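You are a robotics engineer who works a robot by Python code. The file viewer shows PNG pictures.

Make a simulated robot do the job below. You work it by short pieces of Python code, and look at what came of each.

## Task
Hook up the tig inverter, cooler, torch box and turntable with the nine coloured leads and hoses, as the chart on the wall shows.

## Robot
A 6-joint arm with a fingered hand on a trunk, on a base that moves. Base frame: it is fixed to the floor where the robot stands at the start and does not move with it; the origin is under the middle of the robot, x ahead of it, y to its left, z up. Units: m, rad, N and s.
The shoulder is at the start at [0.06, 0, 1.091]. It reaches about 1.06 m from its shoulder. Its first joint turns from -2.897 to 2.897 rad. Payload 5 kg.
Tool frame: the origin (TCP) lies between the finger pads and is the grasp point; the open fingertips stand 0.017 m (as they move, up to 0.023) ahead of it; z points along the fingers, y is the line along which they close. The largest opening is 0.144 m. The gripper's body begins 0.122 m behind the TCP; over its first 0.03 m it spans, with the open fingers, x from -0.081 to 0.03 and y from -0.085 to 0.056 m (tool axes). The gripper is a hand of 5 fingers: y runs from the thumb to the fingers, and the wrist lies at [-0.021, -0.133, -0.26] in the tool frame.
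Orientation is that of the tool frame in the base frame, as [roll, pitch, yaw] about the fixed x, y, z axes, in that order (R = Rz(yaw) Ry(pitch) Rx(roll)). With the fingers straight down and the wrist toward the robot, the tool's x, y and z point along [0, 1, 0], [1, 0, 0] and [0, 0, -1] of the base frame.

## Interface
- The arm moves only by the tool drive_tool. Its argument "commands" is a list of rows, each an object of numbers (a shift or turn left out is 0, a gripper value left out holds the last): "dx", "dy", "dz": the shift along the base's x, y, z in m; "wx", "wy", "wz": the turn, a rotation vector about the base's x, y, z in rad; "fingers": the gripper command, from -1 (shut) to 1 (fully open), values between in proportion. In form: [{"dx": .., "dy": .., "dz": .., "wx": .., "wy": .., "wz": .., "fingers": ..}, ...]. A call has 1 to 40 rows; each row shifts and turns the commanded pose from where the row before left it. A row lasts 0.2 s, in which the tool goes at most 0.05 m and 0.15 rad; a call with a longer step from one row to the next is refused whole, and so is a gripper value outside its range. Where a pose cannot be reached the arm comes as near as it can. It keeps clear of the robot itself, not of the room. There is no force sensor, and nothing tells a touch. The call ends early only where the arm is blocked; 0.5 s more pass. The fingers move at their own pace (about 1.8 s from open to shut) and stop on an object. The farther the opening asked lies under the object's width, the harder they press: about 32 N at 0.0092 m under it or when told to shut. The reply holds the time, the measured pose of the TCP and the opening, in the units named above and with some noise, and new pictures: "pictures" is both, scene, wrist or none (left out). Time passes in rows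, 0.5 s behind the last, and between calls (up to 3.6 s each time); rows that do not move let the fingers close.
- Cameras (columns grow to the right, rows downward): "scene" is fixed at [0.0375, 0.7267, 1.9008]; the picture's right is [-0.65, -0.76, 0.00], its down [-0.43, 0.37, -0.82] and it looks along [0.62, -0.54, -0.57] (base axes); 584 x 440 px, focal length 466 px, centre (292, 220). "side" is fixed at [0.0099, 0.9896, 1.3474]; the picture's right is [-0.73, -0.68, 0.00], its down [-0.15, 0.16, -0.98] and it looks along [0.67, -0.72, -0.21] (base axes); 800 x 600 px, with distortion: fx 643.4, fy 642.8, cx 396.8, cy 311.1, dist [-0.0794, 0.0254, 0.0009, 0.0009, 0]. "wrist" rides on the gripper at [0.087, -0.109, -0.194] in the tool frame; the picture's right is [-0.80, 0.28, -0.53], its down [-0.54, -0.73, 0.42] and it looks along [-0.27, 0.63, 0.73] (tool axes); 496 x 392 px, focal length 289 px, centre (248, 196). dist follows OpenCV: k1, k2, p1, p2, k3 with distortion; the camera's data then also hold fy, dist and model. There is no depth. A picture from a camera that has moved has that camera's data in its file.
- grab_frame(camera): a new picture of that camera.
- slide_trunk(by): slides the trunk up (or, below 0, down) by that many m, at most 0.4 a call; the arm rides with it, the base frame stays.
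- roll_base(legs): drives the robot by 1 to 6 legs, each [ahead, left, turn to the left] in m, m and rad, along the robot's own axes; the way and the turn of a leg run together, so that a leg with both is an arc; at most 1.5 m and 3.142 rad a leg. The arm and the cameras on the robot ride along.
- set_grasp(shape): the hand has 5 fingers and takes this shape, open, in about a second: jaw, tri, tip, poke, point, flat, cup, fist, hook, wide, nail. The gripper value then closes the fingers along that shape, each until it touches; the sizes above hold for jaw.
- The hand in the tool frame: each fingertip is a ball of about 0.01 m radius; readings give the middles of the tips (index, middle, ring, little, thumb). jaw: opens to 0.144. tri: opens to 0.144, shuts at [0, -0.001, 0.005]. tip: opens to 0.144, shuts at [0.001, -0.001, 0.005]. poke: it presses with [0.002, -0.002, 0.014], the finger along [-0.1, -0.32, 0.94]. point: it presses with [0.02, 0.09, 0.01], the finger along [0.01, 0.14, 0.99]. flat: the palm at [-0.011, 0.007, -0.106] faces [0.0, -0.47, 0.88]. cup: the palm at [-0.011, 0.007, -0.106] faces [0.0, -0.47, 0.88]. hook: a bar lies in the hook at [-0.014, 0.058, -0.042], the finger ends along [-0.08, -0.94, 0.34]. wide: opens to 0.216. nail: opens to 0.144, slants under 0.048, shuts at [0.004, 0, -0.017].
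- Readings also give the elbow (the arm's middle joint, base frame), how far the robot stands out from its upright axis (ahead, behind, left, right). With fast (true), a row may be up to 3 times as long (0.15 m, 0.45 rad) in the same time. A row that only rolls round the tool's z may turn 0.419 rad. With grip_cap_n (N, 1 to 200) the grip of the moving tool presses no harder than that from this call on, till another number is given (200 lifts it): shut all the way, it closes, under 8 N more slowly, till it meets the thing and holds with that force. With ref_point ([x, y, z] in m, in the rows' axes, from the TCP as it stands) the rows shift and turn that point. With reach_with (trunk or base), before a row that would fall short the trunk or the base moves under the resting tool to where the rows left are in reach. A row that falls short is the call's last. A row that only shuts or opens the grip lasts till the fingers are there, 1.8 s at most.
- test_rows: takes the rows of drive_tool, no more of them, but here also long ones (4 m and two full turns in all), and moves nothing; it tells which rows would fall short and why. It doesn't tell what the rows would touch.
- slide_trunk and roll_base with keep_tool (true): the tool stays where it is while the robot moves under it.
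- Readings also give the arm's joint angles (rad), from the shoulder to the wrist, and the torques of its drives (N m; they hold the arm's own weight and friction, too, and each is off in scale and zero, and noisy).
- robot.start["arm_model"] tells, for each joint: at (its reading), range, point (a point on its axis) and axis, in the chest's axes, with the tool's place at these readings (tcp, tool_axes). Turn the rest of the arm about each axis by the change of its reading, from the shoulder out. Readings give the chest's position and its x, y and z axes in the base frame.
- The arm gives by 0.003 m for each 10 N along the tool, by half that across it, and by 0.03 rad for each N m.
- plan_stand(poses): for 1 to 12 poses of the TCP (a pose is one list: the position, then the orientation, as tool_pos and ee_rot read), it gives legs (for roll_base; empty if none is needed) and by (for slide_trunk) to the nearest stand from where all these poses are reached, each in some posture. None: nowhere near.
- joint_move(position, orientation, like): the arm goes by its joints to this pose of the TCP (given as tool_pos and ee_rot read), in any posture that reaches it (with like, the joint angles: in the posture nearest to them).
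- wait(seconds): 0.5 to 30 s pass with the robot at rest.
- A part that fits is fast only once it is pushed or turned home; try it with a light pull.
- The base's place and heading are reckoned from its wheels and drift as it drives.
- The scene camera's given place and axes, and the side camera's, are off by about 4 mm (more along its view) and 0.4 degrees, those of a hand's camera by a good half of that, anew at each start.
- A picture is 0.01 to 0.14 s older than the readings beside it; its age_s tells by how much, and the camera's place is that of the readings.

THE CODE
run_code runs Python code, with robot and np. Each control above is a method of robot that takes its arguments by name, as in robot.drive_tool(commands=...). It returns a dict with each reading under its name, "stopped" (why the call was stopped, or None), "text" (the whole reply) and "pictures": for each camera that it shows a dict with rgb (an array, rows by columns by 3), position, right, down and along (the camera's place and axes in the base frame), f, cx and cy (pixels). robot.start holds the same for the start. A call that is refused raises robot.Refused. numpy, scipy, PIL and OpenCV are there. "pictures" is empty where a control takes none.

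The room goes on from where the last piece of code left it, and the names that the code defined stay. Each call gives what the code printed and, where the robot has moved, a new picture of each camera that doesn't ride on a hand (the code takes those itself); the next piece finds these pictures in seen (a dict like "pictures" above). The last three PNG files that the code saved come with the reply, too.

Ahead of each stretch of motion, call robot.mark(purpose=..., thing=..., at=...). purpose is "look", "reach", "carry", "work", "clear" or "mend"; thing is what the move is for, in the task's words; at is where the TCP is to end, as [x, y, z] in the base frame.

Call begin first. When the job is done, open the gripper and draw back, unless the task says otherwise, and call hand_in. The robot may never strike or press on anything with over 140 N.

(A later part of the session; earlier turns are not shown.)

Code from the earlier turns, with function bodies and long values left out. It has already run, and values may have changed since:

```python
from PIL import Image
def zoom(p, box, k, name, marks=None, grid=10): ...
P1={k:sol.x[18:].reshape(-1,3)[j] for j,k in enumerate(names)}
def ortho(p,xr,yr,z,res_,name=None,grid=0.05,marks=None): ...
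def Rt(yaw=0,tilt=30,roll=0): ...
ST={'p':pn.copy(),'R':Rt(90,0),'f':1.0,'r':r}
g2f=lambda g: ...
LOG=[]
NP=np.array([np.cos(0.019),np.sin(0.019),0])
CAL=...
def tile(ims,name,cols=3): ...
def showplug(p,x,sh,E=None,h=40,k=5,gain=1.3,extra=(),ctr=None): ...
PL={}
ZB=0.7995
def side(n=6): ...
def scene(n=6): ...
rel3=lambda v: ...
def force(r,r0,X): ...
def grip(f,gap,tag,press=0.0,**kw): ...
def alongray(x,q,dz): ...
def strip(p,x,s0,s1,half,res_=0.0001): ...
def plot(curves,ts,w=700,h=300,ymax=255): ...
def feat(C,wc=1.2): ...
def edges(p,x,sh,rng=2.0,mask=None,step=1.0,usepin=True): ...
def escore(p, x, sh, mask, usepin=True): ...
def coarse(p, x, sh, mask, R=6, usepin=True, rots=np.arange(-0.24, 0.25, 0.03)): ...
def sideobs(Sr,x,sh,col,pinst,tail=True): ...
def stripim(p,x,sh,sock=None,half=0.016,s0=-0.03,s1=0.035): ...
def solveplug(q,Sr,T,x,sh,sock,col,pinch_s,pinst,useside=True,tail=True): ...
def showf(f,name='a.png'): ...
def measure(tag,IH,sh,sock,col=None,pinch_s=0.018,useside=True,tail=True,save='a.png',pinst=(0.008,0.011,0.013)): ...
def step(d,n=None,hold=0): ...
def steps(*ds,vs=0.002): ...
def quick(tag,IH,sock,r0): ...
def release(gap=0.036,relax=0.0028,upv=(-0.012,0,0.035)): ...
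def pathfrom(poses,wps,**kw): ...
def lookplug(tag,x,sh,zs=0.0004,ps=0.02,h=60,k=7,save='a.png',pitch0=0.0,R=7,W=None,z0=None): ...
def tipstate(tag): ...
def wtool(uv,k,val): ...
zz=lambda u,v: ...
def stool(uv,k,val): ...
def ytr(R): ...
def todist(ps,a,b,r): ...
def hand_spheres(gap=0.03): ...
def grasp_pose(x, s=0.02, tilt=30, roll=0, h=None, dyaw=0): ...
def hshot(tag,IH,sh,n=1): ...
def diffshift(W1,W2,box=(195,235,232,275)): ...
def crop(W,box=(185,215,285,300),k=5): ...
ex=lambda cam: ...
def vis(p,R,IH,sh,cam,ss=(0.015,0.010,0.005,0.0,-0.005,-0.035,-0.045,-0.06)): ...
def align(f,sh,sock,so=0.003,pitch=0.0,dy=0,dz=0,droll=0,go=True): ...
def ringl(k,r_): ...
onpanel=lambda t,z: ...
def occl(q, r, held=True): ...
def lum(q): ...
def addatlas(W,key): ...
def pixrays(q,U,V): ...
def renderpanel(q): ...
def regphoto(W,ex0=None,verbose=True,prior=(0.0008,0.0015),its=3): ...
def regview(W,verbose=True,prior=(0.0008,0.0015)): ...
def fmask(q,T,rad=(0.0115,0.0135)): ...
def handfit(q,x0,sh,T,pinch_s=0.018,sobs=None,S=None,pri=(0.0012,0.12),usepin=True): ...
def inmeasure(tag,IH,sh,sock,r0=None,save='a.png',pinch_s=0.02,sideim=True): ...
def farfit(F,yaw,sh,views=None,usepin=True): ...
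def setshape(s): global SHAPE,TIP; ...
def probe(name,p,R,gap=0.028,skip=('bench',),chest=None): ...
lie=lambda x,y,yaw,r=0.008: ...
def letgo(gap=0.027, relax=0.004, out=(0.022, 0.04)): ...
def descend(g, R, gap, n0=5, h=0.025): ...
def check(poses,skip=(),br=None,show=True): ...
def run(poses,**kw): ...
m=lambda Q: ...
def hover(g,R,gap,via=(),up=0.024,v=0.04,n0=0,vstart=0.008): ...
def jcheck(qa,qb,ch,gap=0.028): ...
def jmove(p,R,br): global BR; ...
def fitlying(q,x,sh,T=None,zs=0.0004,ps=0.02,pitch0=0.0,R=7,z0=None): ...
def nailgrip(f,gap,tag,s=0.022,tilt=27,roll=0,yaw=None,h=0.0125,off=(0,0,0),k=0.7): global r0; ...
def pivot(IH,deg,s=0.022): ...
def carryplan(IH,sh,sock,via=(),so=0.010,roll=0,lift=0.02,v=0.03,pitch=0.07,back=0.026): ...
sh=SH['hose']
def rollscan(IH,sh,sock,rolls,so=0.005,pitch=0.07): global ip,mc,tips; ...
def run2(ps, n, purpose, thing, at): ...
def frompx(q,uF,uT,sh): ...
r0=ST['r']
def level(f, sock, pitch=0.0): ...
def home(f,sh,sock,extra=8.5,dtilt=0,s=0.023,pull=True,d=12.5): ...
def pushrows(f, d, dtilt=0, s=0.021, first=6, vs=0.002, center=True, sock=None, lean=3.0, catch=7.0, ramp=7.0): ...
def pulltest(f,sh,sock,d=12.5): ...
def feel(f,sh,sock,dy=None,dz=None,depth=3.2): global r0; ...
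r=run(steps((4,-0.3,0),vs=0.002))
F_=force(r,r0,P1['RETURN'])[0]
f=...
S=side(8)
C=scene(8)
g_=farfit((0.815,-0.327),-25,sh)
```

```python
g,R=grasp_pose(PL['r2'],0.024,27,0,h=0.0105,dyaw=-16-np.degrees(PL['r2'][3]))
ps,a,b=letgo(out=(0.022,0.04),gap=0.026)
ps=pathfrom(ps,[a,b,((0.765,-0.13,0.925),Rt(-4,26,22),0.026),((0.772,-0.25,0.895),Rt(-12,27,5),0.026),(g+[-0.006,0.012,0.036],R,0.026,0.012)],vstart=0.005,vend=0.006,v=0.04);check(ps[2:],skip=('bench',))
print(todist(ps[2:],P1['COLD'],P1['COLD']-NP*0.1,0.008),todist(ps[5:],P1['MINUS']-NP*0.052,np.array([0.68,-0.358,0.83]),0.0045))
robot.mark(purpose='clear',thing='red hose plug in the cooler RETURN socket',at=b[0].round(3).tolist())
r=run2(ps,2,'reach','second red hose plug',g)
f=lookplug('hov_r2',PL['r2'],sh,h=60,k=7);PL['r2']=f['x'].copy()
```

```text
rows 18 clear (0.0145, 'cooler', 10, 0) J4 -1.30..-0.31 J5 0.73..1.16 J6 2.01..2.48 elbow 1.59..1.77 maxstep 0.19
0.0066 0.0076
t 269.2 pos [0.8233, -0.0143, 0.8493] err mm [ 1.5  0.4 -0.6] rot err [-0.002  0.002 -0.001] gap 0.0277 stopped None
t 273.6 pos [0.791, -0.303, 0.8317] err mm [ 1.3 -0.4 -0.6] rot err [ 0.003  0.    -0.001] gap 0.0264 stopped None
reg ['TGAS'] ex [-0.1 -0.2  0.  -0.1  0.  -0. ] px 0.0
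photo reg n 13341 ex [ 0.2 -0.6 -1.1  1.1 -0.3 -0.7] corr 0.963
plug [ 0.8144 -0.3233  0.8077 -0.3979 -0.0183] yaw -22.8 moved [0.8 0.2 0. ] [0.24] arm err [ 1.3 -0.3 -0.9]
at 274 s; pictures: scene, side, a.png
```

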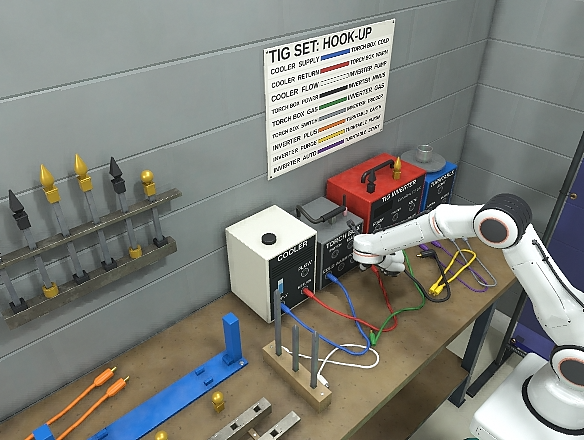

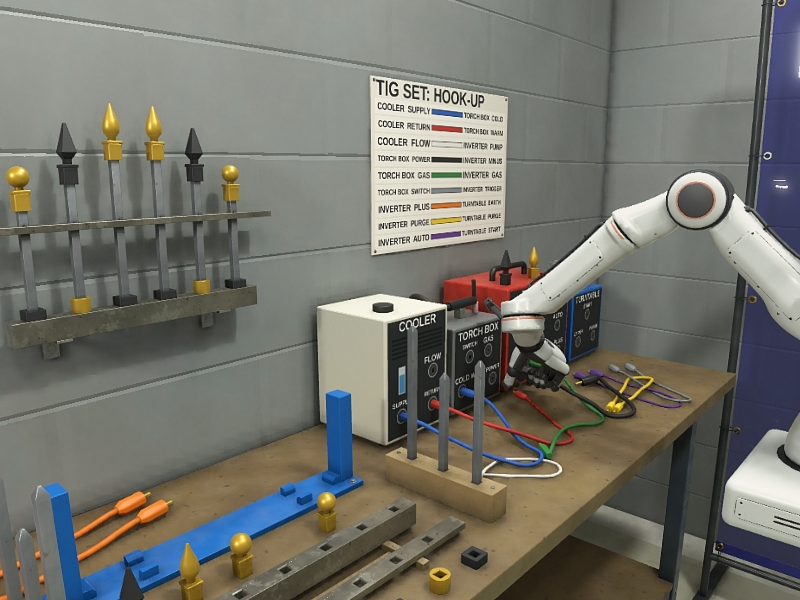

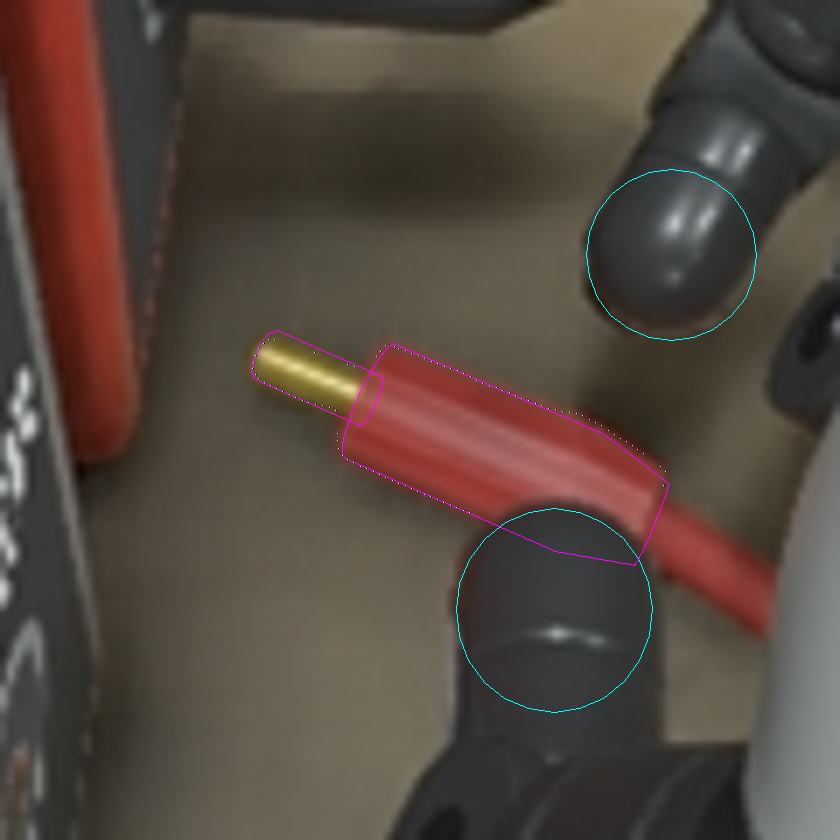

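```python
f=nailgrip(f,0.026,'grip_r2',s=0.023,tilt=27,roll=-1,yaw=-17,h=0.0105)
IHg=f['IH'];IH=pivot(IHg,4,0.023);S=side(4);rollscan(IH,sh,'WARM',(25,32,38,42),pitch=0.02,so=0.026)
ims=[showplug(S,np.r_[P1['WARM']-NP*(so+0.016),CAL['ang'],0.0],sh,None,h=22,k=9) for so in(0.005,0.018,0.026)];tile(ims,'b.png',4)
```

```text
rows 6 clear (0.0054, 'tbox', 63, 5) J4 -1.34..-1.31 J5 1.15..1.17 J6 2.48..2.53 elbow 1.60..1.63 maxstep 0.03
t 276.1 pos [0.7957, -0.3156, 0.7984] err mm [-0.7 -0.9  3.6] rot err [-0.015  0.    -0.008] gap 0.0108 stopped None
tips [[0.0039, 0.0146, -0.0162], [0.0027, -0.0164, -0.0178]] force [-4.   0.8  5.9]
reg ['TGAS'] ex [ 0.4 -0.1  0.1 -0.  -0.1  0. ] px 0.0
photo reg n 21838 ex [ 0.6 -0.5 -1.  -0.5 -0.3  1.1] corr 0.948
plug [ 0.8156 -0.3218  0.8071 -0.3628 -0.0159] yaw -20.8 moved [ 1.2  1.6 -0.6] [0.19] arm err [-0.5 -0.3  2.4]
tips over bench mm [14.4 14.3]
IH [22.9  0.9  0.8] [0.8791 0.0567 0.4733]
25 [ 4.9 27.1 25. ] side [ 6.6  3.2 -0.4 -1.6  7.7 13.4] scene [5.7 1.2]
rows 1 clear (0.0096, 'tbox', 0, 0) J4 -0.64..-0.64 J5 0.65..0.65 J6 2.01..2.01 elbow 1.69..1.69 maxstep 0.00
32 [ 5.4 27.7 32. ] side [10.8  7.9  5.   2.7  8.1 13.6] scene [5.9 1.4]
rows 1 clear (0.0096, 'tbox', 0, 0) J4 -0.38..-0.38 J5 0.59..0.59 J6 1.80..1.80 elbow 1.70..1.70 maxstep 0.00
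38 [ 5.8 28.3 37.9] side [14.8 12.2  8.6  5.1  8.4 13.7] scene [5.6 1. ]
rows 1 clear (0.0095, 'tbox', 0, 0) J4 -0.13..-0.13 J5 0.58..0.58 J6 1.59..1.59 elbow 1.70..1.70 maxstep 0.00
42 [ 6.2 28.8 41.9] side [17.6 14.5 10.3  6.4  8.6 13.8] scene [6.2 1.8]
rows 1 clear (0.0095, 'tbox', 0, 0) J4 0.02..0.02 J5 0.58..0.58 J6 1.45..1.45 elbow 1.69..1.69 maxstep 0.00
at 276 s; pictures: scene, side, a.png, b.png
```

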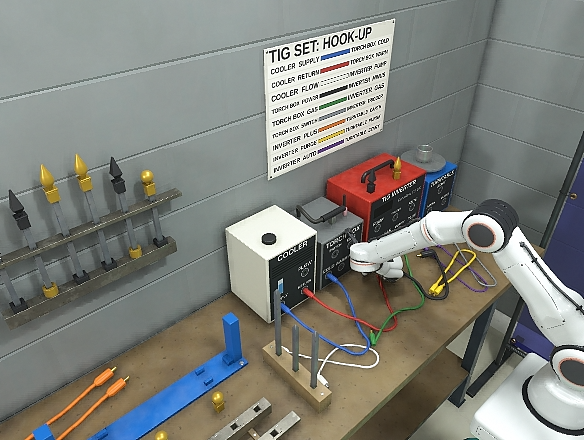

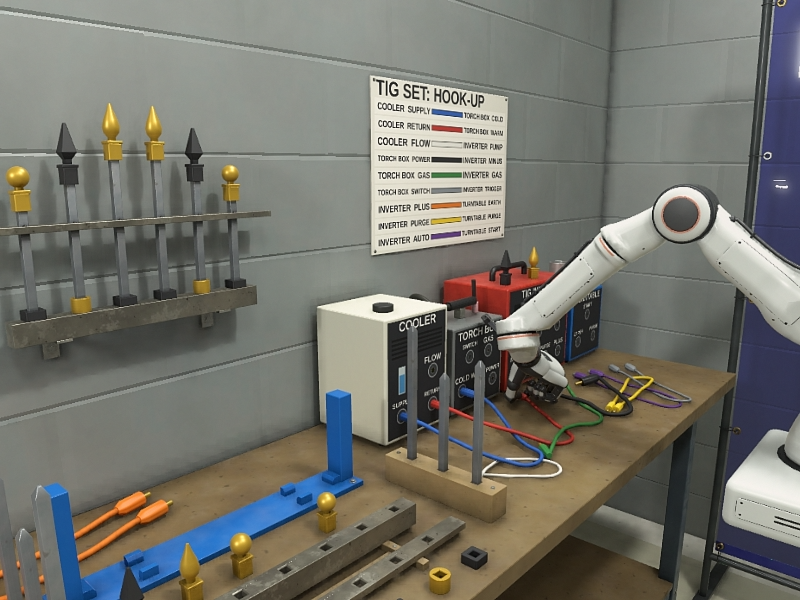

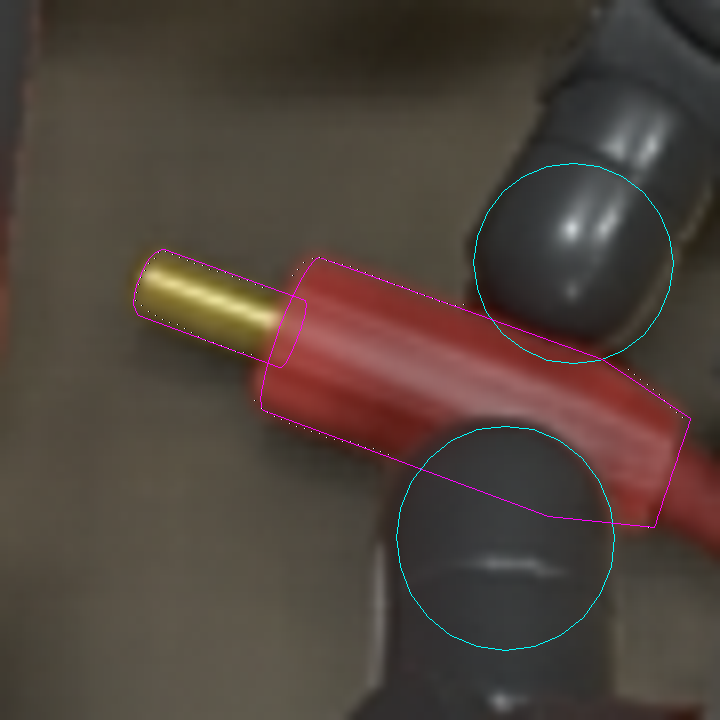

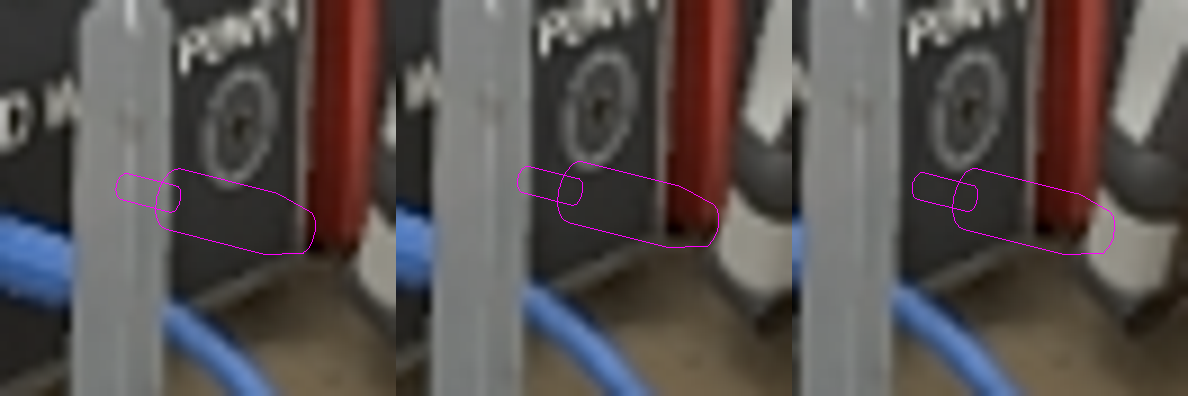

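```python
IH=(np.array([0.0235,-0.0003,-0.001]),np.array([0.915,0.03,0.40]));IH=(IH[0],IH[1]/np.linalg.norm(IH[1]))
ps=carryplan(IH,sh,'WARM',roll=33,so=0.021,lift=0,via=[(ST['p']+[-0.004,0.012,0.014],Rt(-15,27,0)),((0.772,-0.255,0.838),Rt(-5,26,15))],pitch=0.02,back=0.016,v=0.028)
robot.mark(purpose='carry',thing='red hose plug to the torch box WARM socket',at=ps[-1][0].round(3).tolist())
print(todist(ps[-1:]+[(ps[-1][0]+NP*0.04,ps[-1][1],g2f(0.026))],P1['COLD'],P1['COLD']-NP*0.06,0.008))
r=run(ps,grip_cap_n=200)
f=measure('so_WARM',IH,sh,'WARM','red',pinch_s=0.024,pinst=(0.006,0.009,0.012));print(f['IH'])
```

```text
end [ 0.7838 -0.187   0.8489] [ 3.6 26.1 33. ]
rows 9 clear (0.0097, 'tbox', 0, 8) J4 -1.19..-0.35 J5 0.56..0.94 J6 1.77..2.48 elbow 1.67..1.88 maxstep 0.23
0.0218
t 278.6 pos [0.7844, -0.187, 0.848] err mm [ 0.6 -0.  -0.9] rot err [-0.     0.003  0.001] gap 0.0068 stopped None
reg ['COLD', 'WARM', 'POWER', 'SWITCH', 'TGAS'] ex [ 0.  -0.5 -0.8  0.3 -1.2 -0.5] px 0.03
wrist only [-20.    4.4  -0.5] [4.2 0.4] [0.08] 75.0
with side  [-19.7   4.4  -0.6] [4. 3.] [0.1] 74.9 [-1.14, 0.25, 0.7, 0.13, -0.42]
tool tilt 21.7 fingers [[0.005, 0.0127, -0.0147], [0.0021, -0.0157, -0.0176]] arm err [ 1.   0.3 -0.1]
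(array([ 0.0229, -0.0022,  0.0014]), array([ 0.9115, -0.0449,  0.4088]))
at 279 s; pictures: scene, side, a.png
```

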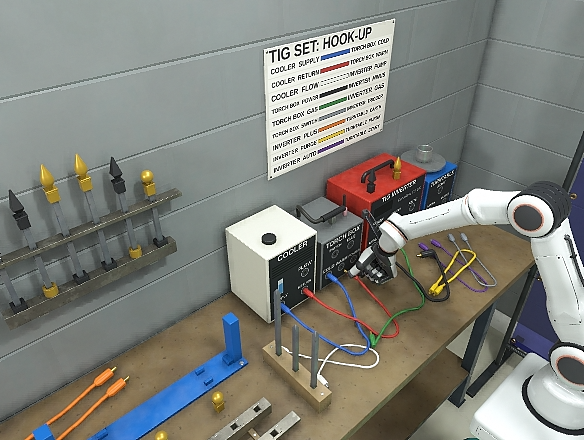

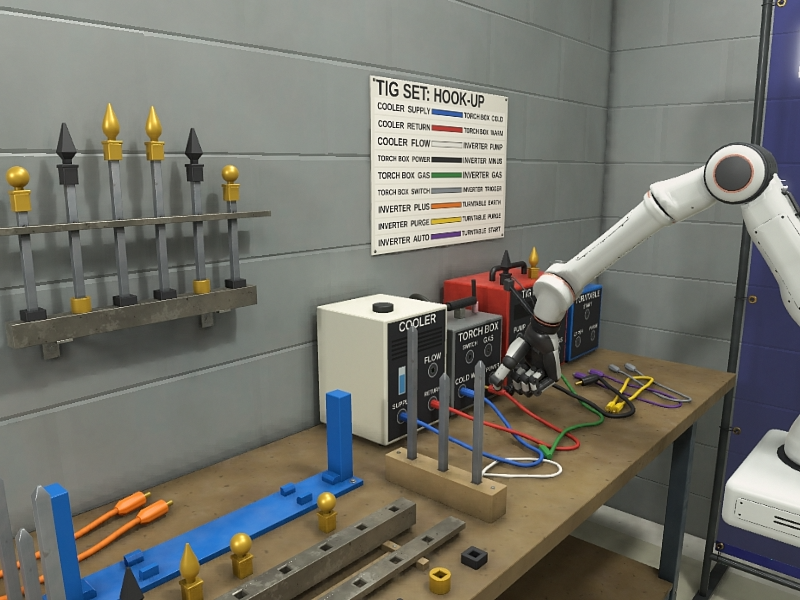

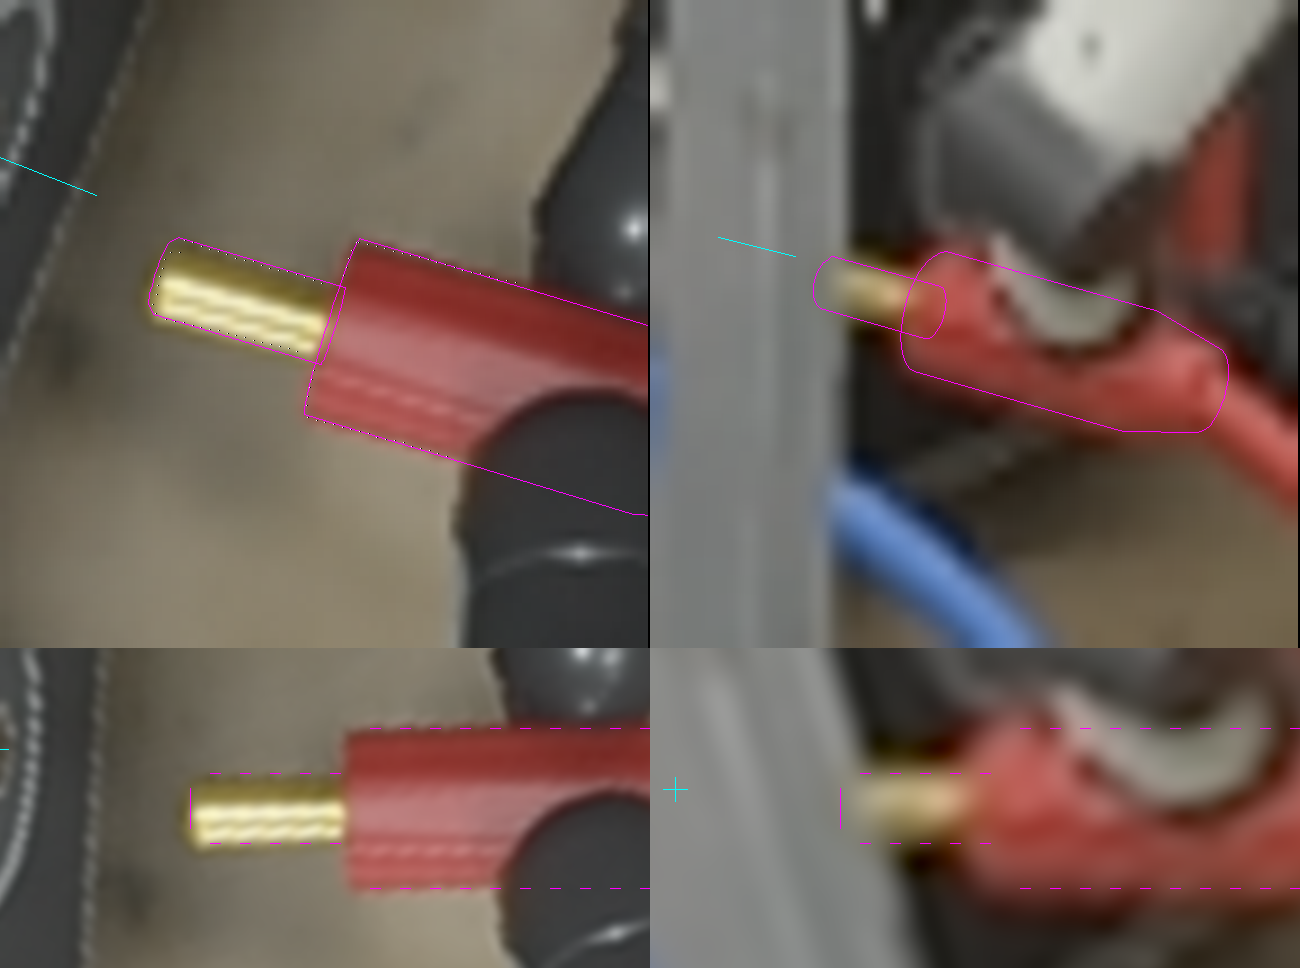

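```python
import inspect
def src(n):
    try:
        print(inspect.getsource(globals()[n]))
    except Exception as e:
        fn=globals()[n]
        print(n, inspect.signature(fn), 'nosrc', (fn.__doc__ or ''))
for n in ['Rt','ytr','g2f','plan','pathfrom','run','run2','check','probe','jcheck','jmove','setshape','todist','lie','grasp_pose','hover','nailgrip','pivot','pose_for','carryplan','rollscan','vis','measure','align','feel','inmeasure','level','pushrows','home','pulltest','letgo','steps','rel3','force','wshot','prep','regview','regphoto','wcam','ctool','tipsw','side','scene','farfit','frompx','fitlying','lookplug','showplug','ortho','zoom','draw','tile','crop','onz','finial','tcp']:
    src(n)
print(ST)
print(f)
```

```text
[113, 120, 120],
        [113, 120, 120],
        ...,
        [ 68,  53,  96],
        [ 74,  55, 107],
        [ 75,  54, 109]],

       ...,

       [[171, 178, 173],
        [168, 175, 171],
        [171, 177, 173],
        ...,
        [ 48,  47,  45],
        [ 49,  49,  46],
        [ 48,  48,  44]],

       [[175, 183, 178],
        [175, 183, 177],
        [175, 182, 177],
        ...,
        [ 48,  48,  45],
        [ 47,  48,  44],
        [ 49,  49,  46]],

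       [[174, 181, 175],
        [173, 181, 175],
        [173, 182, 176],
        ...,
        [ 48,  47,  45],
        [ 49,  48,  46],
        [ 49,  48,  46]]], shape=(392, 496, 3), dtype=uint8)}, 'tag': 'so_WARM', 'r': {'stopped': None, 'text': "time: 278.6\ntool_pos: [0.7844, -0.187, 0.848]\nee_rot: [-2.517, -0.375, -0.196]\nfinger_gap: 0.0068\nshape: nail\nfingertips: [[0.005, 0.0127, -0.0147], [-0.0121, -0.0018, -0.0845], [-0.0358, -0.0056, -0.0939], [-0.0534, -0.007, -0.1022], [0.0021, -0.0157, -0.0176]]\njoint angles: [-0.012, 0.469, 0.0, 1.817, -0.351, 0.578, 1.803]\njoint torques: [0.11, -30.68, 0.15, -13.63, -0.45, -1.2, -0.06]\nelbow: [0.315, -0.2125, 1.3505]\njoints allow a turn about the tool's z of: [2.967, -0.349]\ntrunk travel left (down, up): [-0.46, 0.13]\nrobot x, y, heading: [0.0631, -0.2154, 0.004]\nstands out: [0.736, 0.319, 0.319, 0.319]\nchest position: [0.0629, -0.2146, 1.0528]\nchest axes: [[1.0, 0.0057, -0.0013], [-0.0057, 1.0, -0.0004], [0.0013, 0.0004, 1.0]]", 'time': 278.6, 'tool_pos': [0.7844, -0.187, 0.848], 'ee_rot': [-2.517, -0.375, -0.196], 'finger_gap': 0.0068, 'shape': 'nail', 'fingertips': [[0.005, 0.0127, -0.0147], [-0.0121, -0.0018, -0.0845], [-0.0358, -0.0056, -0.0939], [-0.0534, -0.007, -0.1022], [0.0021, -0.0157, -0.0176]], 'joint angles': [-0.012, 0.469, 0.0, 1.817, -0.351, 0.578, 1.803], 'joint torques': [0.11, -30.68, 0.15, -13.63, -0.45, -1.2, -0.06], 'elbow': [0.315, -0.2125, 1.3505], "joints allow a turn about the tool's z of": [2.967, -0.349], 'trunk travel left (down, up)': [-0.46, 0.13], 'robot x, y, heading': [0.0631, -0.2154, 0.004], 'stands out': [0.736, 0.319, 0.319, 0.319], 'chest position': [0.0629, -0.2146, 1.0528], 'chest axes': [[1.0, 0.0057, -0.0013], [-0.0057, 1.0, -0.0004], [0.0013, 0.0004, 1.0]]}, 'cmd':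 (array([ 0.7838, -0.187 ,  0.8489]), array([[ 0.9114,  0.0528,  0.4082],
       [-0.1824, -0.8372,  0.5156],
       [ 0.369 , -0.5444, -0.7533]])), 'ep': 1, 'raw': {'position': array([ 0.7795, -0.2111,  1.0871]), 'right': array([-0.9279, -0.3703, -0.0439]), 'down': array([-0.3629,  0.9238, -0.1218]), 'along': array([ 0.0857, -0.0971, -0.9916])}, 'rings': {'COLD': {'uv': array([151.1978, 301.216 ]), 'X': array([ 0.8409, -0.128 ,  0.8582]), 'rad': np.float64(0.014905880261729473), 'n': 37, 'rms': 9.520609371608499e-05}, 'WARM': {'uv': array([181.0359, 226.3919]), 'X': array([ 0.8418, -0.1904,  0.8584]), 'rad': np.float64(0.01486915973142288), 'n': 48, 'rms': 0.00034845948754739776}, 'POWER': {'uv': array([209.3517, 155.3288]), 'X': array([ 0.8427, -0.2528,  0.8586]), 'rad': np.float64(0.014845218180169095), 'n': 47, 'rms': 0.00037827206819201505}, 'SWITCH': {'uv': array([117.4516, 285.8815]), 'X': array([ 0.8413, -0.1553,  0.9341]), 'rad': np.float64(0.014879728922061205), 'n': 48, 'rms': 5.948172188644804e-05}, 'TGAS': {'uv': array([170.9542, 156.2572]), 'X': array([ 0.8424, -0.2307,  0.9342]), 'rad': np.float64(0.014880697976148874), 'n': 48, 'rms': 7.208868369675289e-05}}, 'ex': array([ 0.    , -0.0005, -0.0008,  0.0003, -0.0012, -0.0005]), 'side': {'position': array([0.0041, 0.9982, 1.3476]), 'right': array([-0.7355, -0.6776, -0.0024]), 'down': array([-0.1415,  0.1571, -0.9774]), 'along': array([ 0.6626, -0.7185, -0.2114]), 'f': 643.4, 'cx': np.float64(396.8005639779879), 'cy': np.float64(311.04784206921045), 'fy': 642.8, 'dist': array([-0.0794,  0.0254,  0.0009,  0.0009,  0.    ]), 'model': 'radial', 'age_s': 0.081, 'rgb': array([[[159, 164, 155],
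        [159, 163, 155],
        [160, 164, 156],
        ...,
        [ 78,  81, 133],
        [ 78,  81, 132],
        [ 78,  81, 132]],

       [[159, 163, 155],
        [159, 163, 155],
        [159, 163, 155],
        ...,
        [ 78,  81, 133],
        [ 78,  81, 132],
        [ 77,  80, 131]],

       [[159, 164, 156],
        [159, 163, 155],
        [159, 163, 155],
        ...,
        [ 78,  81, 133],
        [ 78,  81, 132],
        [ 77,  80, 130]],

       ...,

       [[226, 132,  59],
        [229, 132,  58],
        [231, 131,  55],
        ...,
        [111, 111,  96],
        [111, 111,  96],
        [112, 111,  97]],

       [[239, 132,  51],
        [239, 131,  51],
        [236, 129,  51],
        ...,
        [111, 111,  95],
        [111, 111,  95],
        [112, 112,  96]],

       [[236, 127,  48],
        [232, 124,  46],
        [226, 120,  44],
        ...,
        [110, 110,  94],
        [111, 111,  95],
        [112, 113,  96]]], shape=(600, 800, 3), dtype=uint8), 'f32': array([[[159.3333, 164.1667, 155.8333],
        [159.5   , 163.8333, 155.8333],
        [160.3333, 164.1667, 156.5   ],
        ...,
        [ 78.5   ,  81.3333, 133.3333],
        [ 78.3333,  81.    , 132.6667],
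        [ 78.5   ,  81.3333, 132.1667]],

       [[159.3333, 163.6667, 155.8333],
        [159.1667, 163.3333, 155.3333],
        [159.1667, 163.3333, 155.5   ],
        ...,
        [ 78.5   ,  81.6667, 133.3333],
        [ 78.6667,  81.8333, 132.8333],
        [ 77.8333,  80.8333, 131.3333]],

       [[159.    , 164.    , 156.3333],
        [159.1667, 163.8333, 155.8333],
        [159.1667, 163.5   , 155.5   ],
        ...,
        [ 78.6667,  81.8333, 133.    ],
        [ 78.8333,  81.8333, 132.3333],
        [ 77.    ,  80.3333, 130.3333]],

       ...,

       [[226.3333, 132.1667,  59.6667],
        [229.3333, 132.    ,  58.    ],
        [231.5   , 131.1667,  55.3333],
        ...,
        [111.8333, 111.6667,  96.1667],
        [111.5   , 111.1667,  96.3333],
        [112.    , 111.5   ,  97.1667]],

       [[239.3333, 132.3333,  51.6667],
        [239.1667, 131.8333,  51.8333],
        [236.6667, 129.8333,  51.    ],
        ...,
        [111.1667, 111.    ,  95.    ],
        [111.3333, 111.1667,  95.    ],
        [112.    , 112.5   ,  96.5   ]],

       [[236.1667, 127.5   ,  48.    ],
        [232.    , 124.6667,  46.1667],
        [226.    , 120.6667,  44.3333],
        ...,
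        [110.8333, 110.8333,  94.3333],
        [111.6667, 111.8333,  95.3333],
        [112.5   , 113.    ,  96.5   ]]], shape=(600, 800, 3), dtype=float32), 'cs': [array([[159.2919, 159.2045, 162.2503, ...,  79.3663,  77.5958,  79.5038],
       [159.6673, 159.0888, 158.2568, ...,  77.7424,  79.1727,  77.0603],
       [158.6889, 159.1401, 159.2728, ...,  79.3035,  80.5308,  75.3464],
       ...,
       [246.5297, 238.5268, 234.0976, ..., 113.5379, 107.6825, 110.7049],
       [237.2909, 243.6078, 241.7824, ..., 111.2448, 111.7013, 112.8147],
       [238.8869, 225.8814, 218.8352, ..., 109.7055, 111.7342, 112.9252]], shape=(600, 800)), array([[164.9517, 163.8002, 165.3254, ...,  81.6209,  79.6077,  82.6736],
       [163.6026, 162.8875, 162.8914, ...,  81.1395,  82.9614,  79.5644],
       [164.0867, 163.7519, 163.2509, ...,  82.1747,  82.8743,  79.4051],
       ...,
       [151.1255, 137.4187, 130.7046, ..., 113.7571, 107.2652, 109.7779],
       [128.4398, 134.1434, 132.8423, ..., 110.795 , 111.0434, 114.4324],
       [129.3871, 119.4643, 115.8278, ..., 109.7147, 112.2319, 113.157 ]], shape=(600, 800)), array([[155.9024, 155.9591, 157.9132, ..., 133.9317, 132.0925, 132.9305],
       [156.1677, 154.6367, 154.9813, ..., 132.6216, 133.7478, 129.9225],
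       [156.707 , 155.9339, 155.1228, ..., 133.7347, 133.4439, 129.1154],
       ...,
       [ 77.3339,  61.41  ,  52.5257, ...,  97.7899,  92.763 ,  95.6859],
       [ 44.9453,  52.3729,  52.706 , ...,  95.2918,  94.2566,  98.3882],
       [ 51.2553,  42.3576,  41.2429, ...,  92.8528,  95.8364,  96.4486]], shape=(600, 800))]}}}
at 279 s; pictures: none, as the robot has not moved
```

```python
import dis
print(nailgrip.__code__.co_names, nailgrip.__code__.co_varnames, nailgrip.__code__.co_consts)
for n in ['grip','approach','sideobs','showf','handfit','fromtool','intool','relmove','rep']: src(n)
showf(f,'a.png')
print(rel3(f['tip']-P1['WARM']),np.degrees(f['x'][3:]-[CAL['ang'],0]))
```

```text
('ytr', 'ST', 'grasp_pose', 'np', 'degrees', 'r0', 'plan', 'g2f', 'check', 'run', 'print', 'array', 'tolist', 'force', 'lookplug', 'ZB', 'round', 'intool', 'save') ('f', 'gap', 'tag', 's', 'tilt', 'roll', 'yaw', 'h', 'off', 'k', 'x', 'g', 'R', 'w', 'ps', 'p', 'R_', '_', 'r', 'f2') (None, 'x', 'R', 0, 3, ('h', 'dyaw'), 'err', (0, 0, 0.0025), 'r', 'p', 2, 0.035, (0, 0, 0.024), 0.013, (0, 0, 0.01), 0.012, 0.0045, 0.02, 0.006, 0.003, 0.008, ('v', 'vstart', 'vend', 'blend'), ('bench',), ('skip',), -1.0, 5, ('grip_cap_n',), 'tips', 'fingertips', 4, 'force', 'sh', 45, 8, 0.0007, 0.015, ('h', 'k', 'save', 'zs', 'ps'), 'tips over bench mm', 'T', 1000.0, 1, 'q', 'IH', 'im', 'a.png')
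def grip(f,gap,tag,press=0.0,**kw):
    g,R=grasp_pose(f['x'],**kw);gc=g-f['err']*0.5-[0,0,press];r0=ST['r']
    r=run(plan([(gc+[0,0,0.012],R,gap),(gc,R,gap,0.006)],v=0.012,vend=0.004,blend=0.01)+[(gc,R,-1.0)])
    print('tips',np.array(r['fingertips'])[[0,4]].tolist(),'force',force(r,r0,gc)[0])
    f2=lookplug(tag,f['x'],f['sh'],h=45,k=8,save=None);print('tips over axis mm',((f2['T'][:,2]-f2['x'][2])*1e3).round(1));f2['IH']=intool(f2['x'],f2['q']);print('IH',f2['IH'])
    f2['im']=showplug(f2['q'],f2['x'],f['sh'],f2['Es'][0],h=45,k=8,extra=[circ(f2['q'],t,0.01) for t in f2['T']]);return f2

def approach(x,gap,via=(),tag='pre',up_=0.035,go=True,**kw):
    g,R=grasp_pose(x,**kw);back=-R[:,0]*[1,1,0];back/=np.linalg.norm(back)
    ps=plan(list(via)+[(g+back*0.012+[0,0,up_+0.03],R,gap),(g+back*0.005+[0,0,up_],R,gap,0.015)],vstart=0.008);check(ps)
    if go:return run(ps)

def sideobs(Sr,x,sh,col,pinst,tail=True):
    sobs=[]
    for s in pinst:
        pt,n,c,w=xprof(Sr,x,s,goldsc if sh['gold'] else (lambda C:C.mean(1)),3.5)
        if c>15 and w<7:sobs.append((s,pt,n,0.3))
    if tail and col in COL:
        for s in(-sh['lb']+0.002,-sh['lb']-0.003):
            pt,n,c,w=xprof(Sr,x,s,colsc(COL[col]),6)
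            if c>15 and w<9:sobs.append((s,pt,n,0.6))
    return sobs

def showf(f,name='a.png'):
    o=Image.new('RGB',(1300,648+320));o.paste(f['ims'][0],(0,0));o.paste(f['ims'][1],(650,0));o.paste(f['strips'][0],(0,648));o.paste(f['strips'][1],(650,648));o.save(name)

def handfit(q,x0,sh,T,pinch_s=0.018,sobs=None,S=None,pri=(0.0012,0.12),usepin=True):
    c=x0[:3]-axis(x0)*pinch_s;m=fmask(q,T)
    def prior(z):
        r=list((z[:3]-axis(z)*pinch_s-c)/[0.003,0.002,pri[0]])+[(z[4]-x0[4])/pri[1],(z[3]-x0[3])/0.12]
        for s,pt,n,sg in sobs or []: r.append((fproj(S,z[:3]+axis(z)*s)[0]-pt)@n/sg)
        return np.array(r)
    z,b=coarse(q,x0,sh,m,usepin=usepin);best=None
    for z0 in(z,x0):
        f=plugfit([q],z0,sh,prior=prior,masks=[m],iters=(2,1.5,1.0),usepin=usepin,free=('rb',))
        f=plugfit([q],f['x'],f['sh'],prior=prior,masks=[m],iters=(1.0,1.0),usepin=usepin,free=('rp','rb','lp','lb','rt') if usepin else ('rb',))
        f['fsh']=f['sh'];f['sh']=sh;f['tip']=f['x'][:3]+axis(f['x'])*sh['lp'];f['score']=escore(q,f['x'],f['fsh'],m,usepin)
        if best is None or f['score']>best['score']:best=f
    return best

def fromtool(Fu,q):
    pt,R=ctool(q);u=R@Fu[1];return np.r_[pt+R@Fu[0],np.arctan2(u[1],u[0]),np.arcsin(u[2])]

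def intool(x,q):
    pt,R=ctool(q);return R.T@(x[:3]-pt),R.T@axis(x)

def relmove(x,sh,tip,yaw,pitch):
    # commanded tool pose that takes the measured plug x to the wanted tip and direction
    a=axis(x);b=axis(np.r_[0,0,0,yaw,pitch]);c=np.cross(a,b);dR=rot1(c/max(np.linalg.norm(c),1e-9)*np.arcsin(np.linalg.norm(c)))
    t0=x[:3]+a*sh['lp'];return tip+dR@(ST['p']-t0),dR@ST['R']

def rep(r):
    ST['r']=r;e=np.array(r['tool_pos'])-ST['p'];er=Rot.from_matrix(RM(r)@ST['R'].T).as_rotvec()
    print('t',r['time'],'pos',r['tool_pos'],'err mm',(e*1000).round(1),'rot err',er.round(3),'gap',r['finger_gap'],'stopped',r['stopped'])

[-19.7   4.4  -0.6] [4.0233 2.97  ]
at 279 s; pictures: a.png
```

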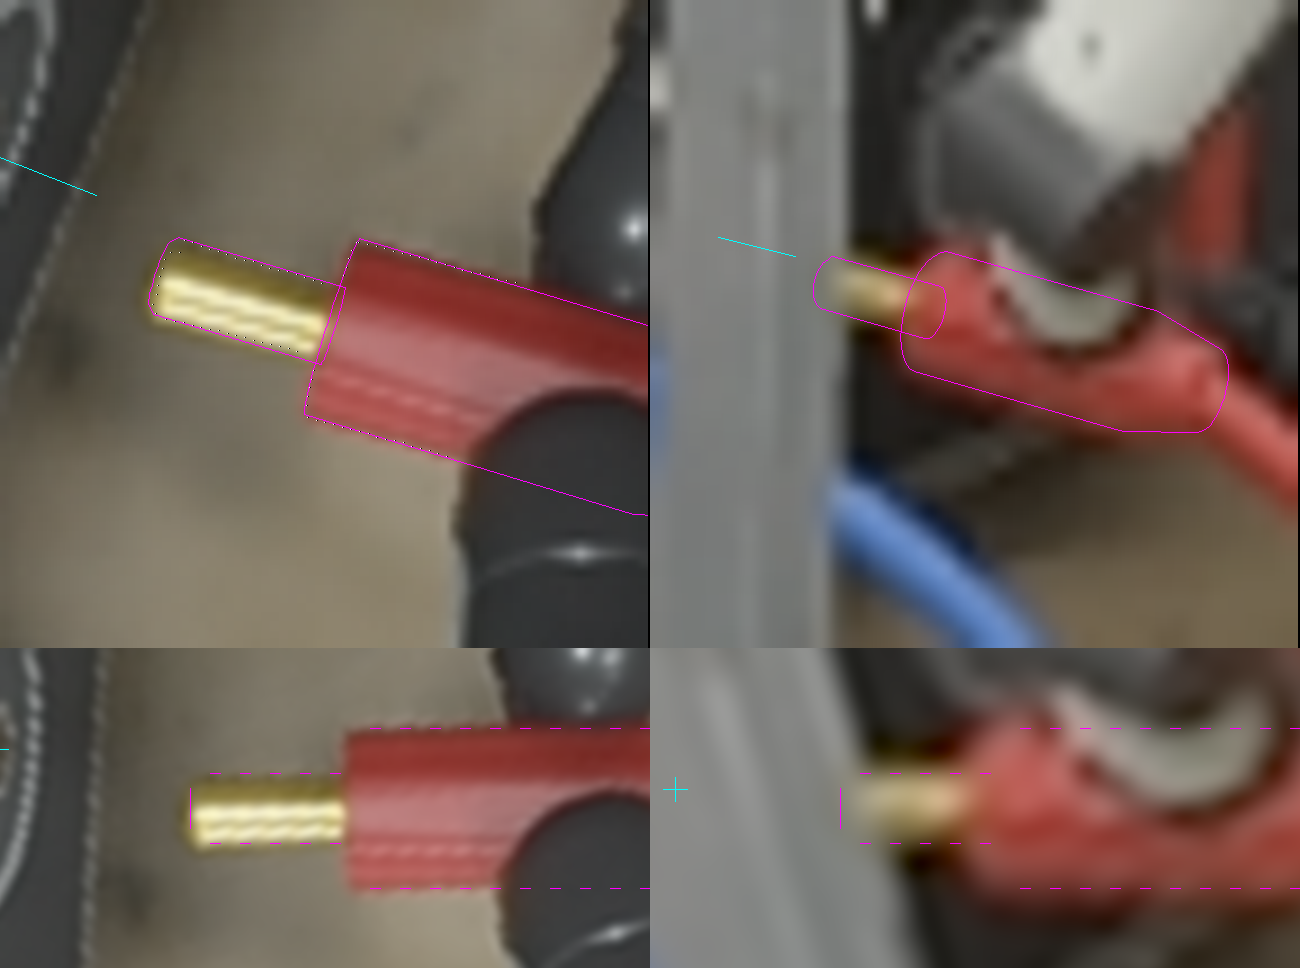

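```python
f['x'][3]+=np.radians(0.7)
r=align(f,sh,'WARM',so=0.006,pitch=0.04,dz=-0.0003)
f=measure('al_WARM',f['IH'],sh,'WARM','red',pinch_s=0.026,pinst=())
```

```text
rows 6 clear (0.0116, 'tbox', 8, 5) J4 -0.41..-0.38 J5 0.59..0.68 J6 1.85..1.92 elbow 1.67..1.81 maxstep 0.10
t 279.9 pos [0.7982, -0.1885, 0.8497] err mm [ 0.6 -0.3  0. ] rot err [-0.002  0.005  0.002] gap 0.0069 stopped None
reg ['COLD', 'SWITCH', 'TGAS'] ex [-0.4 -0.4 -0.5 -0.3 -1.  -0.1] px 0.05
photo reg n 11900 ex [-0.4 -0.4 -0.5 -0.2 -1.3  0.3] corr 0.975
wrist only [-5.1 -0.1 -0.7] [0.5 1.9] [0.09] 77.0
with side  [-5.1 -0.1 -1.4] [0.4 1.8] [0.09] 78.8 [0.26, -0.64]
tool tilt 20.9 fingers [[0.005, 0.0127, -0.0147], [0.0021, -0.0157, -0.0176]] arm err [ 1.8 -0.2 -0.2]
at 280 s; pictures: scene, side, a.png
```

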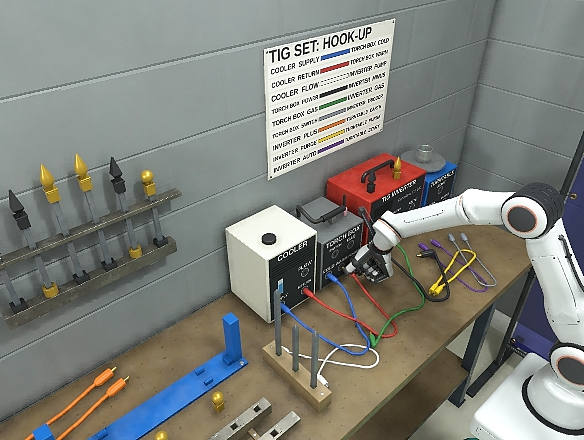

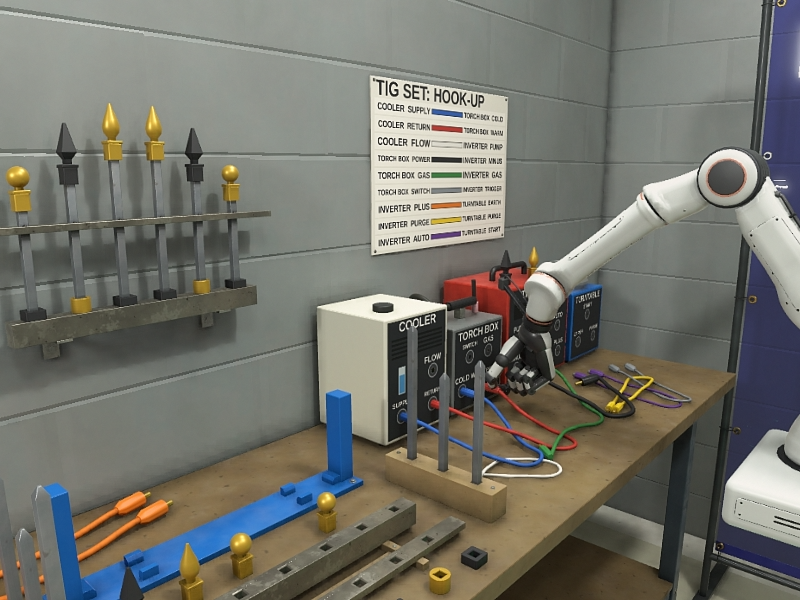

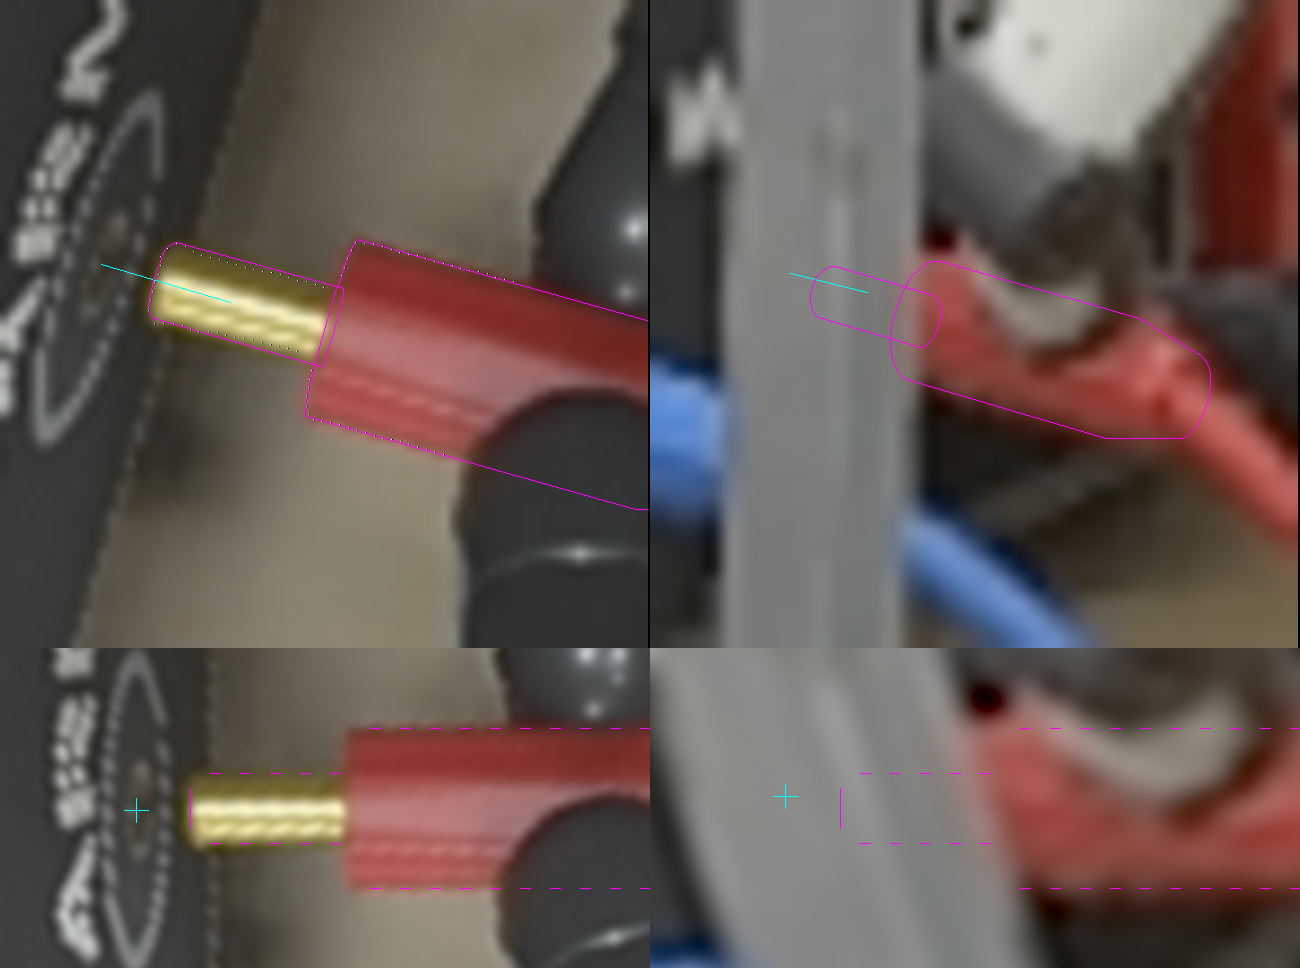

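```python
robot.mark(purpose='work',thing='red hose plug into TORCH BOX WARM',at=[round(float(v),3) for v in ST['p']+NP*0.024])
f=feel(f,sh,'WARM',dy=0.1,dz=0.6)
```

```text
t 282.2 pos [0.8079, -0.1888, 0.8507] err mm [ 2.  -0.8  0.4] rot err [-0.002  0.003  0.002] gap 0.0068 stopped None
reg ['SWITCH', 'TGAS'] ex [-0.5 -0.7 -0.  -0.   0.2 -1.5] px 0.04
photo reg n 9532 ex [-0.5 -0.6 -0.1 -0.2  0.1 -1.6] corr 0.968
face-socket [-13.2  -0.5  -1.4] tip [ 2.8  0.  -1.2] face if no slip [-12.9  -1.   -1.1] [2. 1.] [0.15]
fingers [[0.0052, 0.0131, -0.0158], [0.0007, -0.0157, -0.0186]] arm err [ 1.7 -1.1  0. ] force [ 0.6  1.2 -2.3]
at 282 s; pictures: scene, side, a.png
```

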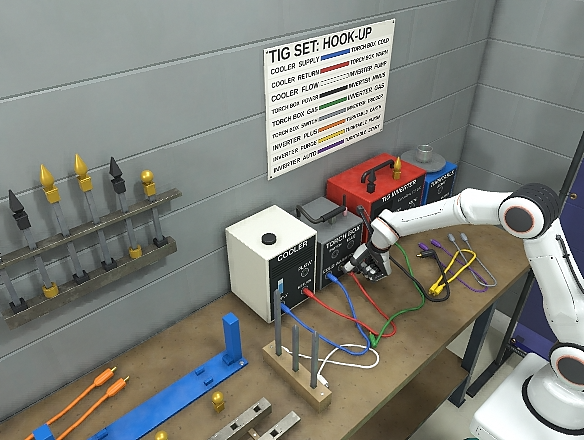

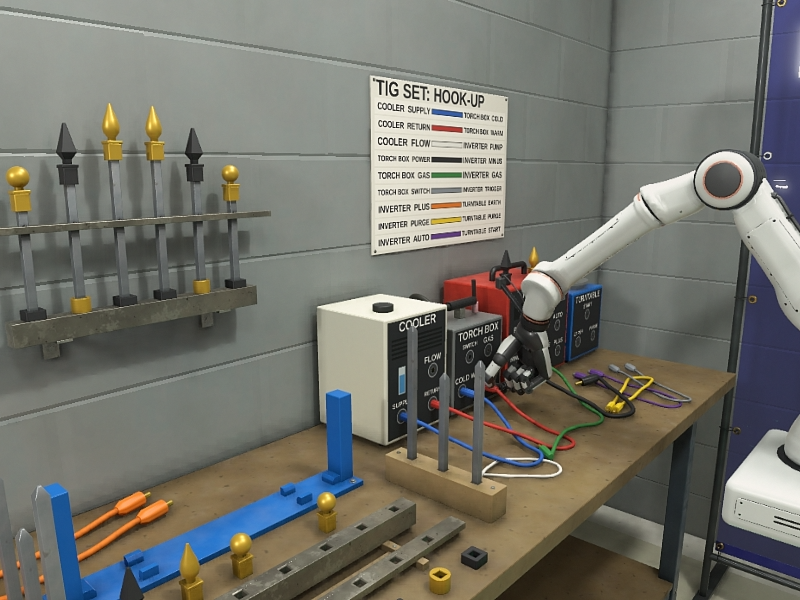

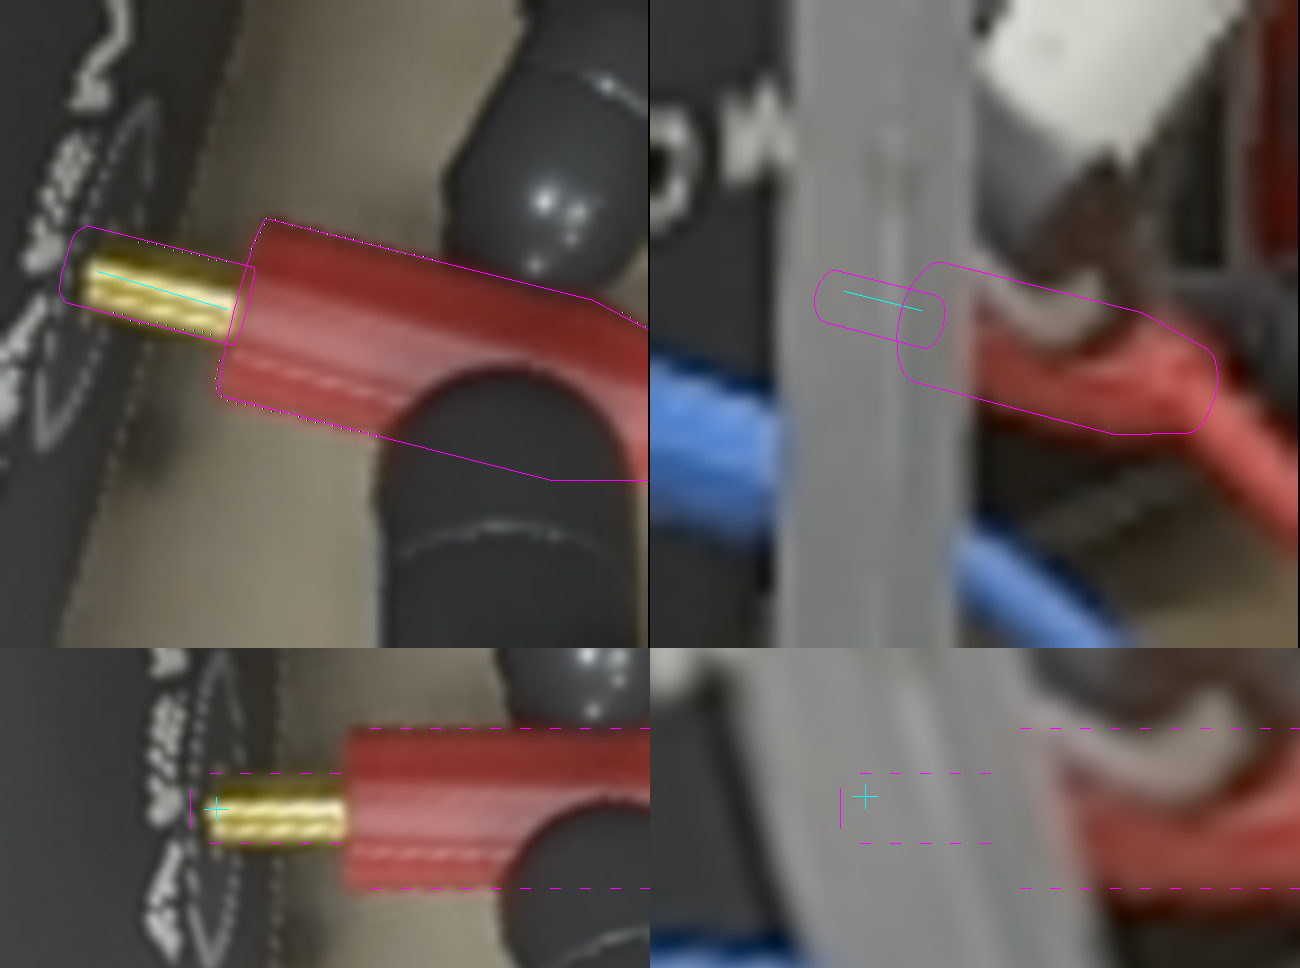

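```python
f=home(level(f,'WARM',0.02),sh,'WARM',s=0.025,extra=8)
```

```text
push [21.3  3.7  2.7]
t 284.8 pos [0.8229, -0.1857, 0.8518] err mm [-4.3 -1.7 -1.2] rot err [-0.     0.008 -0.004] gap 0.0062 stopped None
photo reg n 4650 ex [ 0.5 -1.1 -1.6 -0.5 -1.   0.3] corr 0.951
face-socket [1.6 0.2 1.2] tip [17.5  0.5  1.5] face if no slip [1.8 1.3 1.2] [1.1 1.1] [0.07]
fingers [[0.0034, 0.0133, -0.0158], [-0.0005, -0.0147, -0.0182]] arm err [-4.5 -2.7 -1.1] force [-10.    0.3  -5.7]
t 286.0 pos [0.8178, -0.1864, 0.8517] err mm [3.1 0.3 0.8] rot err [0.    0.003 0.006] gap 0.0057 stopped None
reg ['SWITCH', 'TGAS'] ex [ 0.9 -0.5 -0.5 -0.3 -0.3 -0.3] px 0.01
photo reg n 6350 ex [ 0.9 -0.6 -0.5  0.9 -0.2 -0.5] corr 0.956
face-socket [-2.1  0.3  1.4] tip [13.9  0.2  1.7] face if no slip [-2.6  0.5  1.3] [-0.3  1.1] [0.07]
fingers [[0.0049, 0.0122, -0.0154], [0.0023, -0.0152, -0.0179]] arm err [ 3.8 -0.1  1. ] force [10.7  1.  -5.4]
at 286 s; pictures: scene, side, b.png, a.png
```

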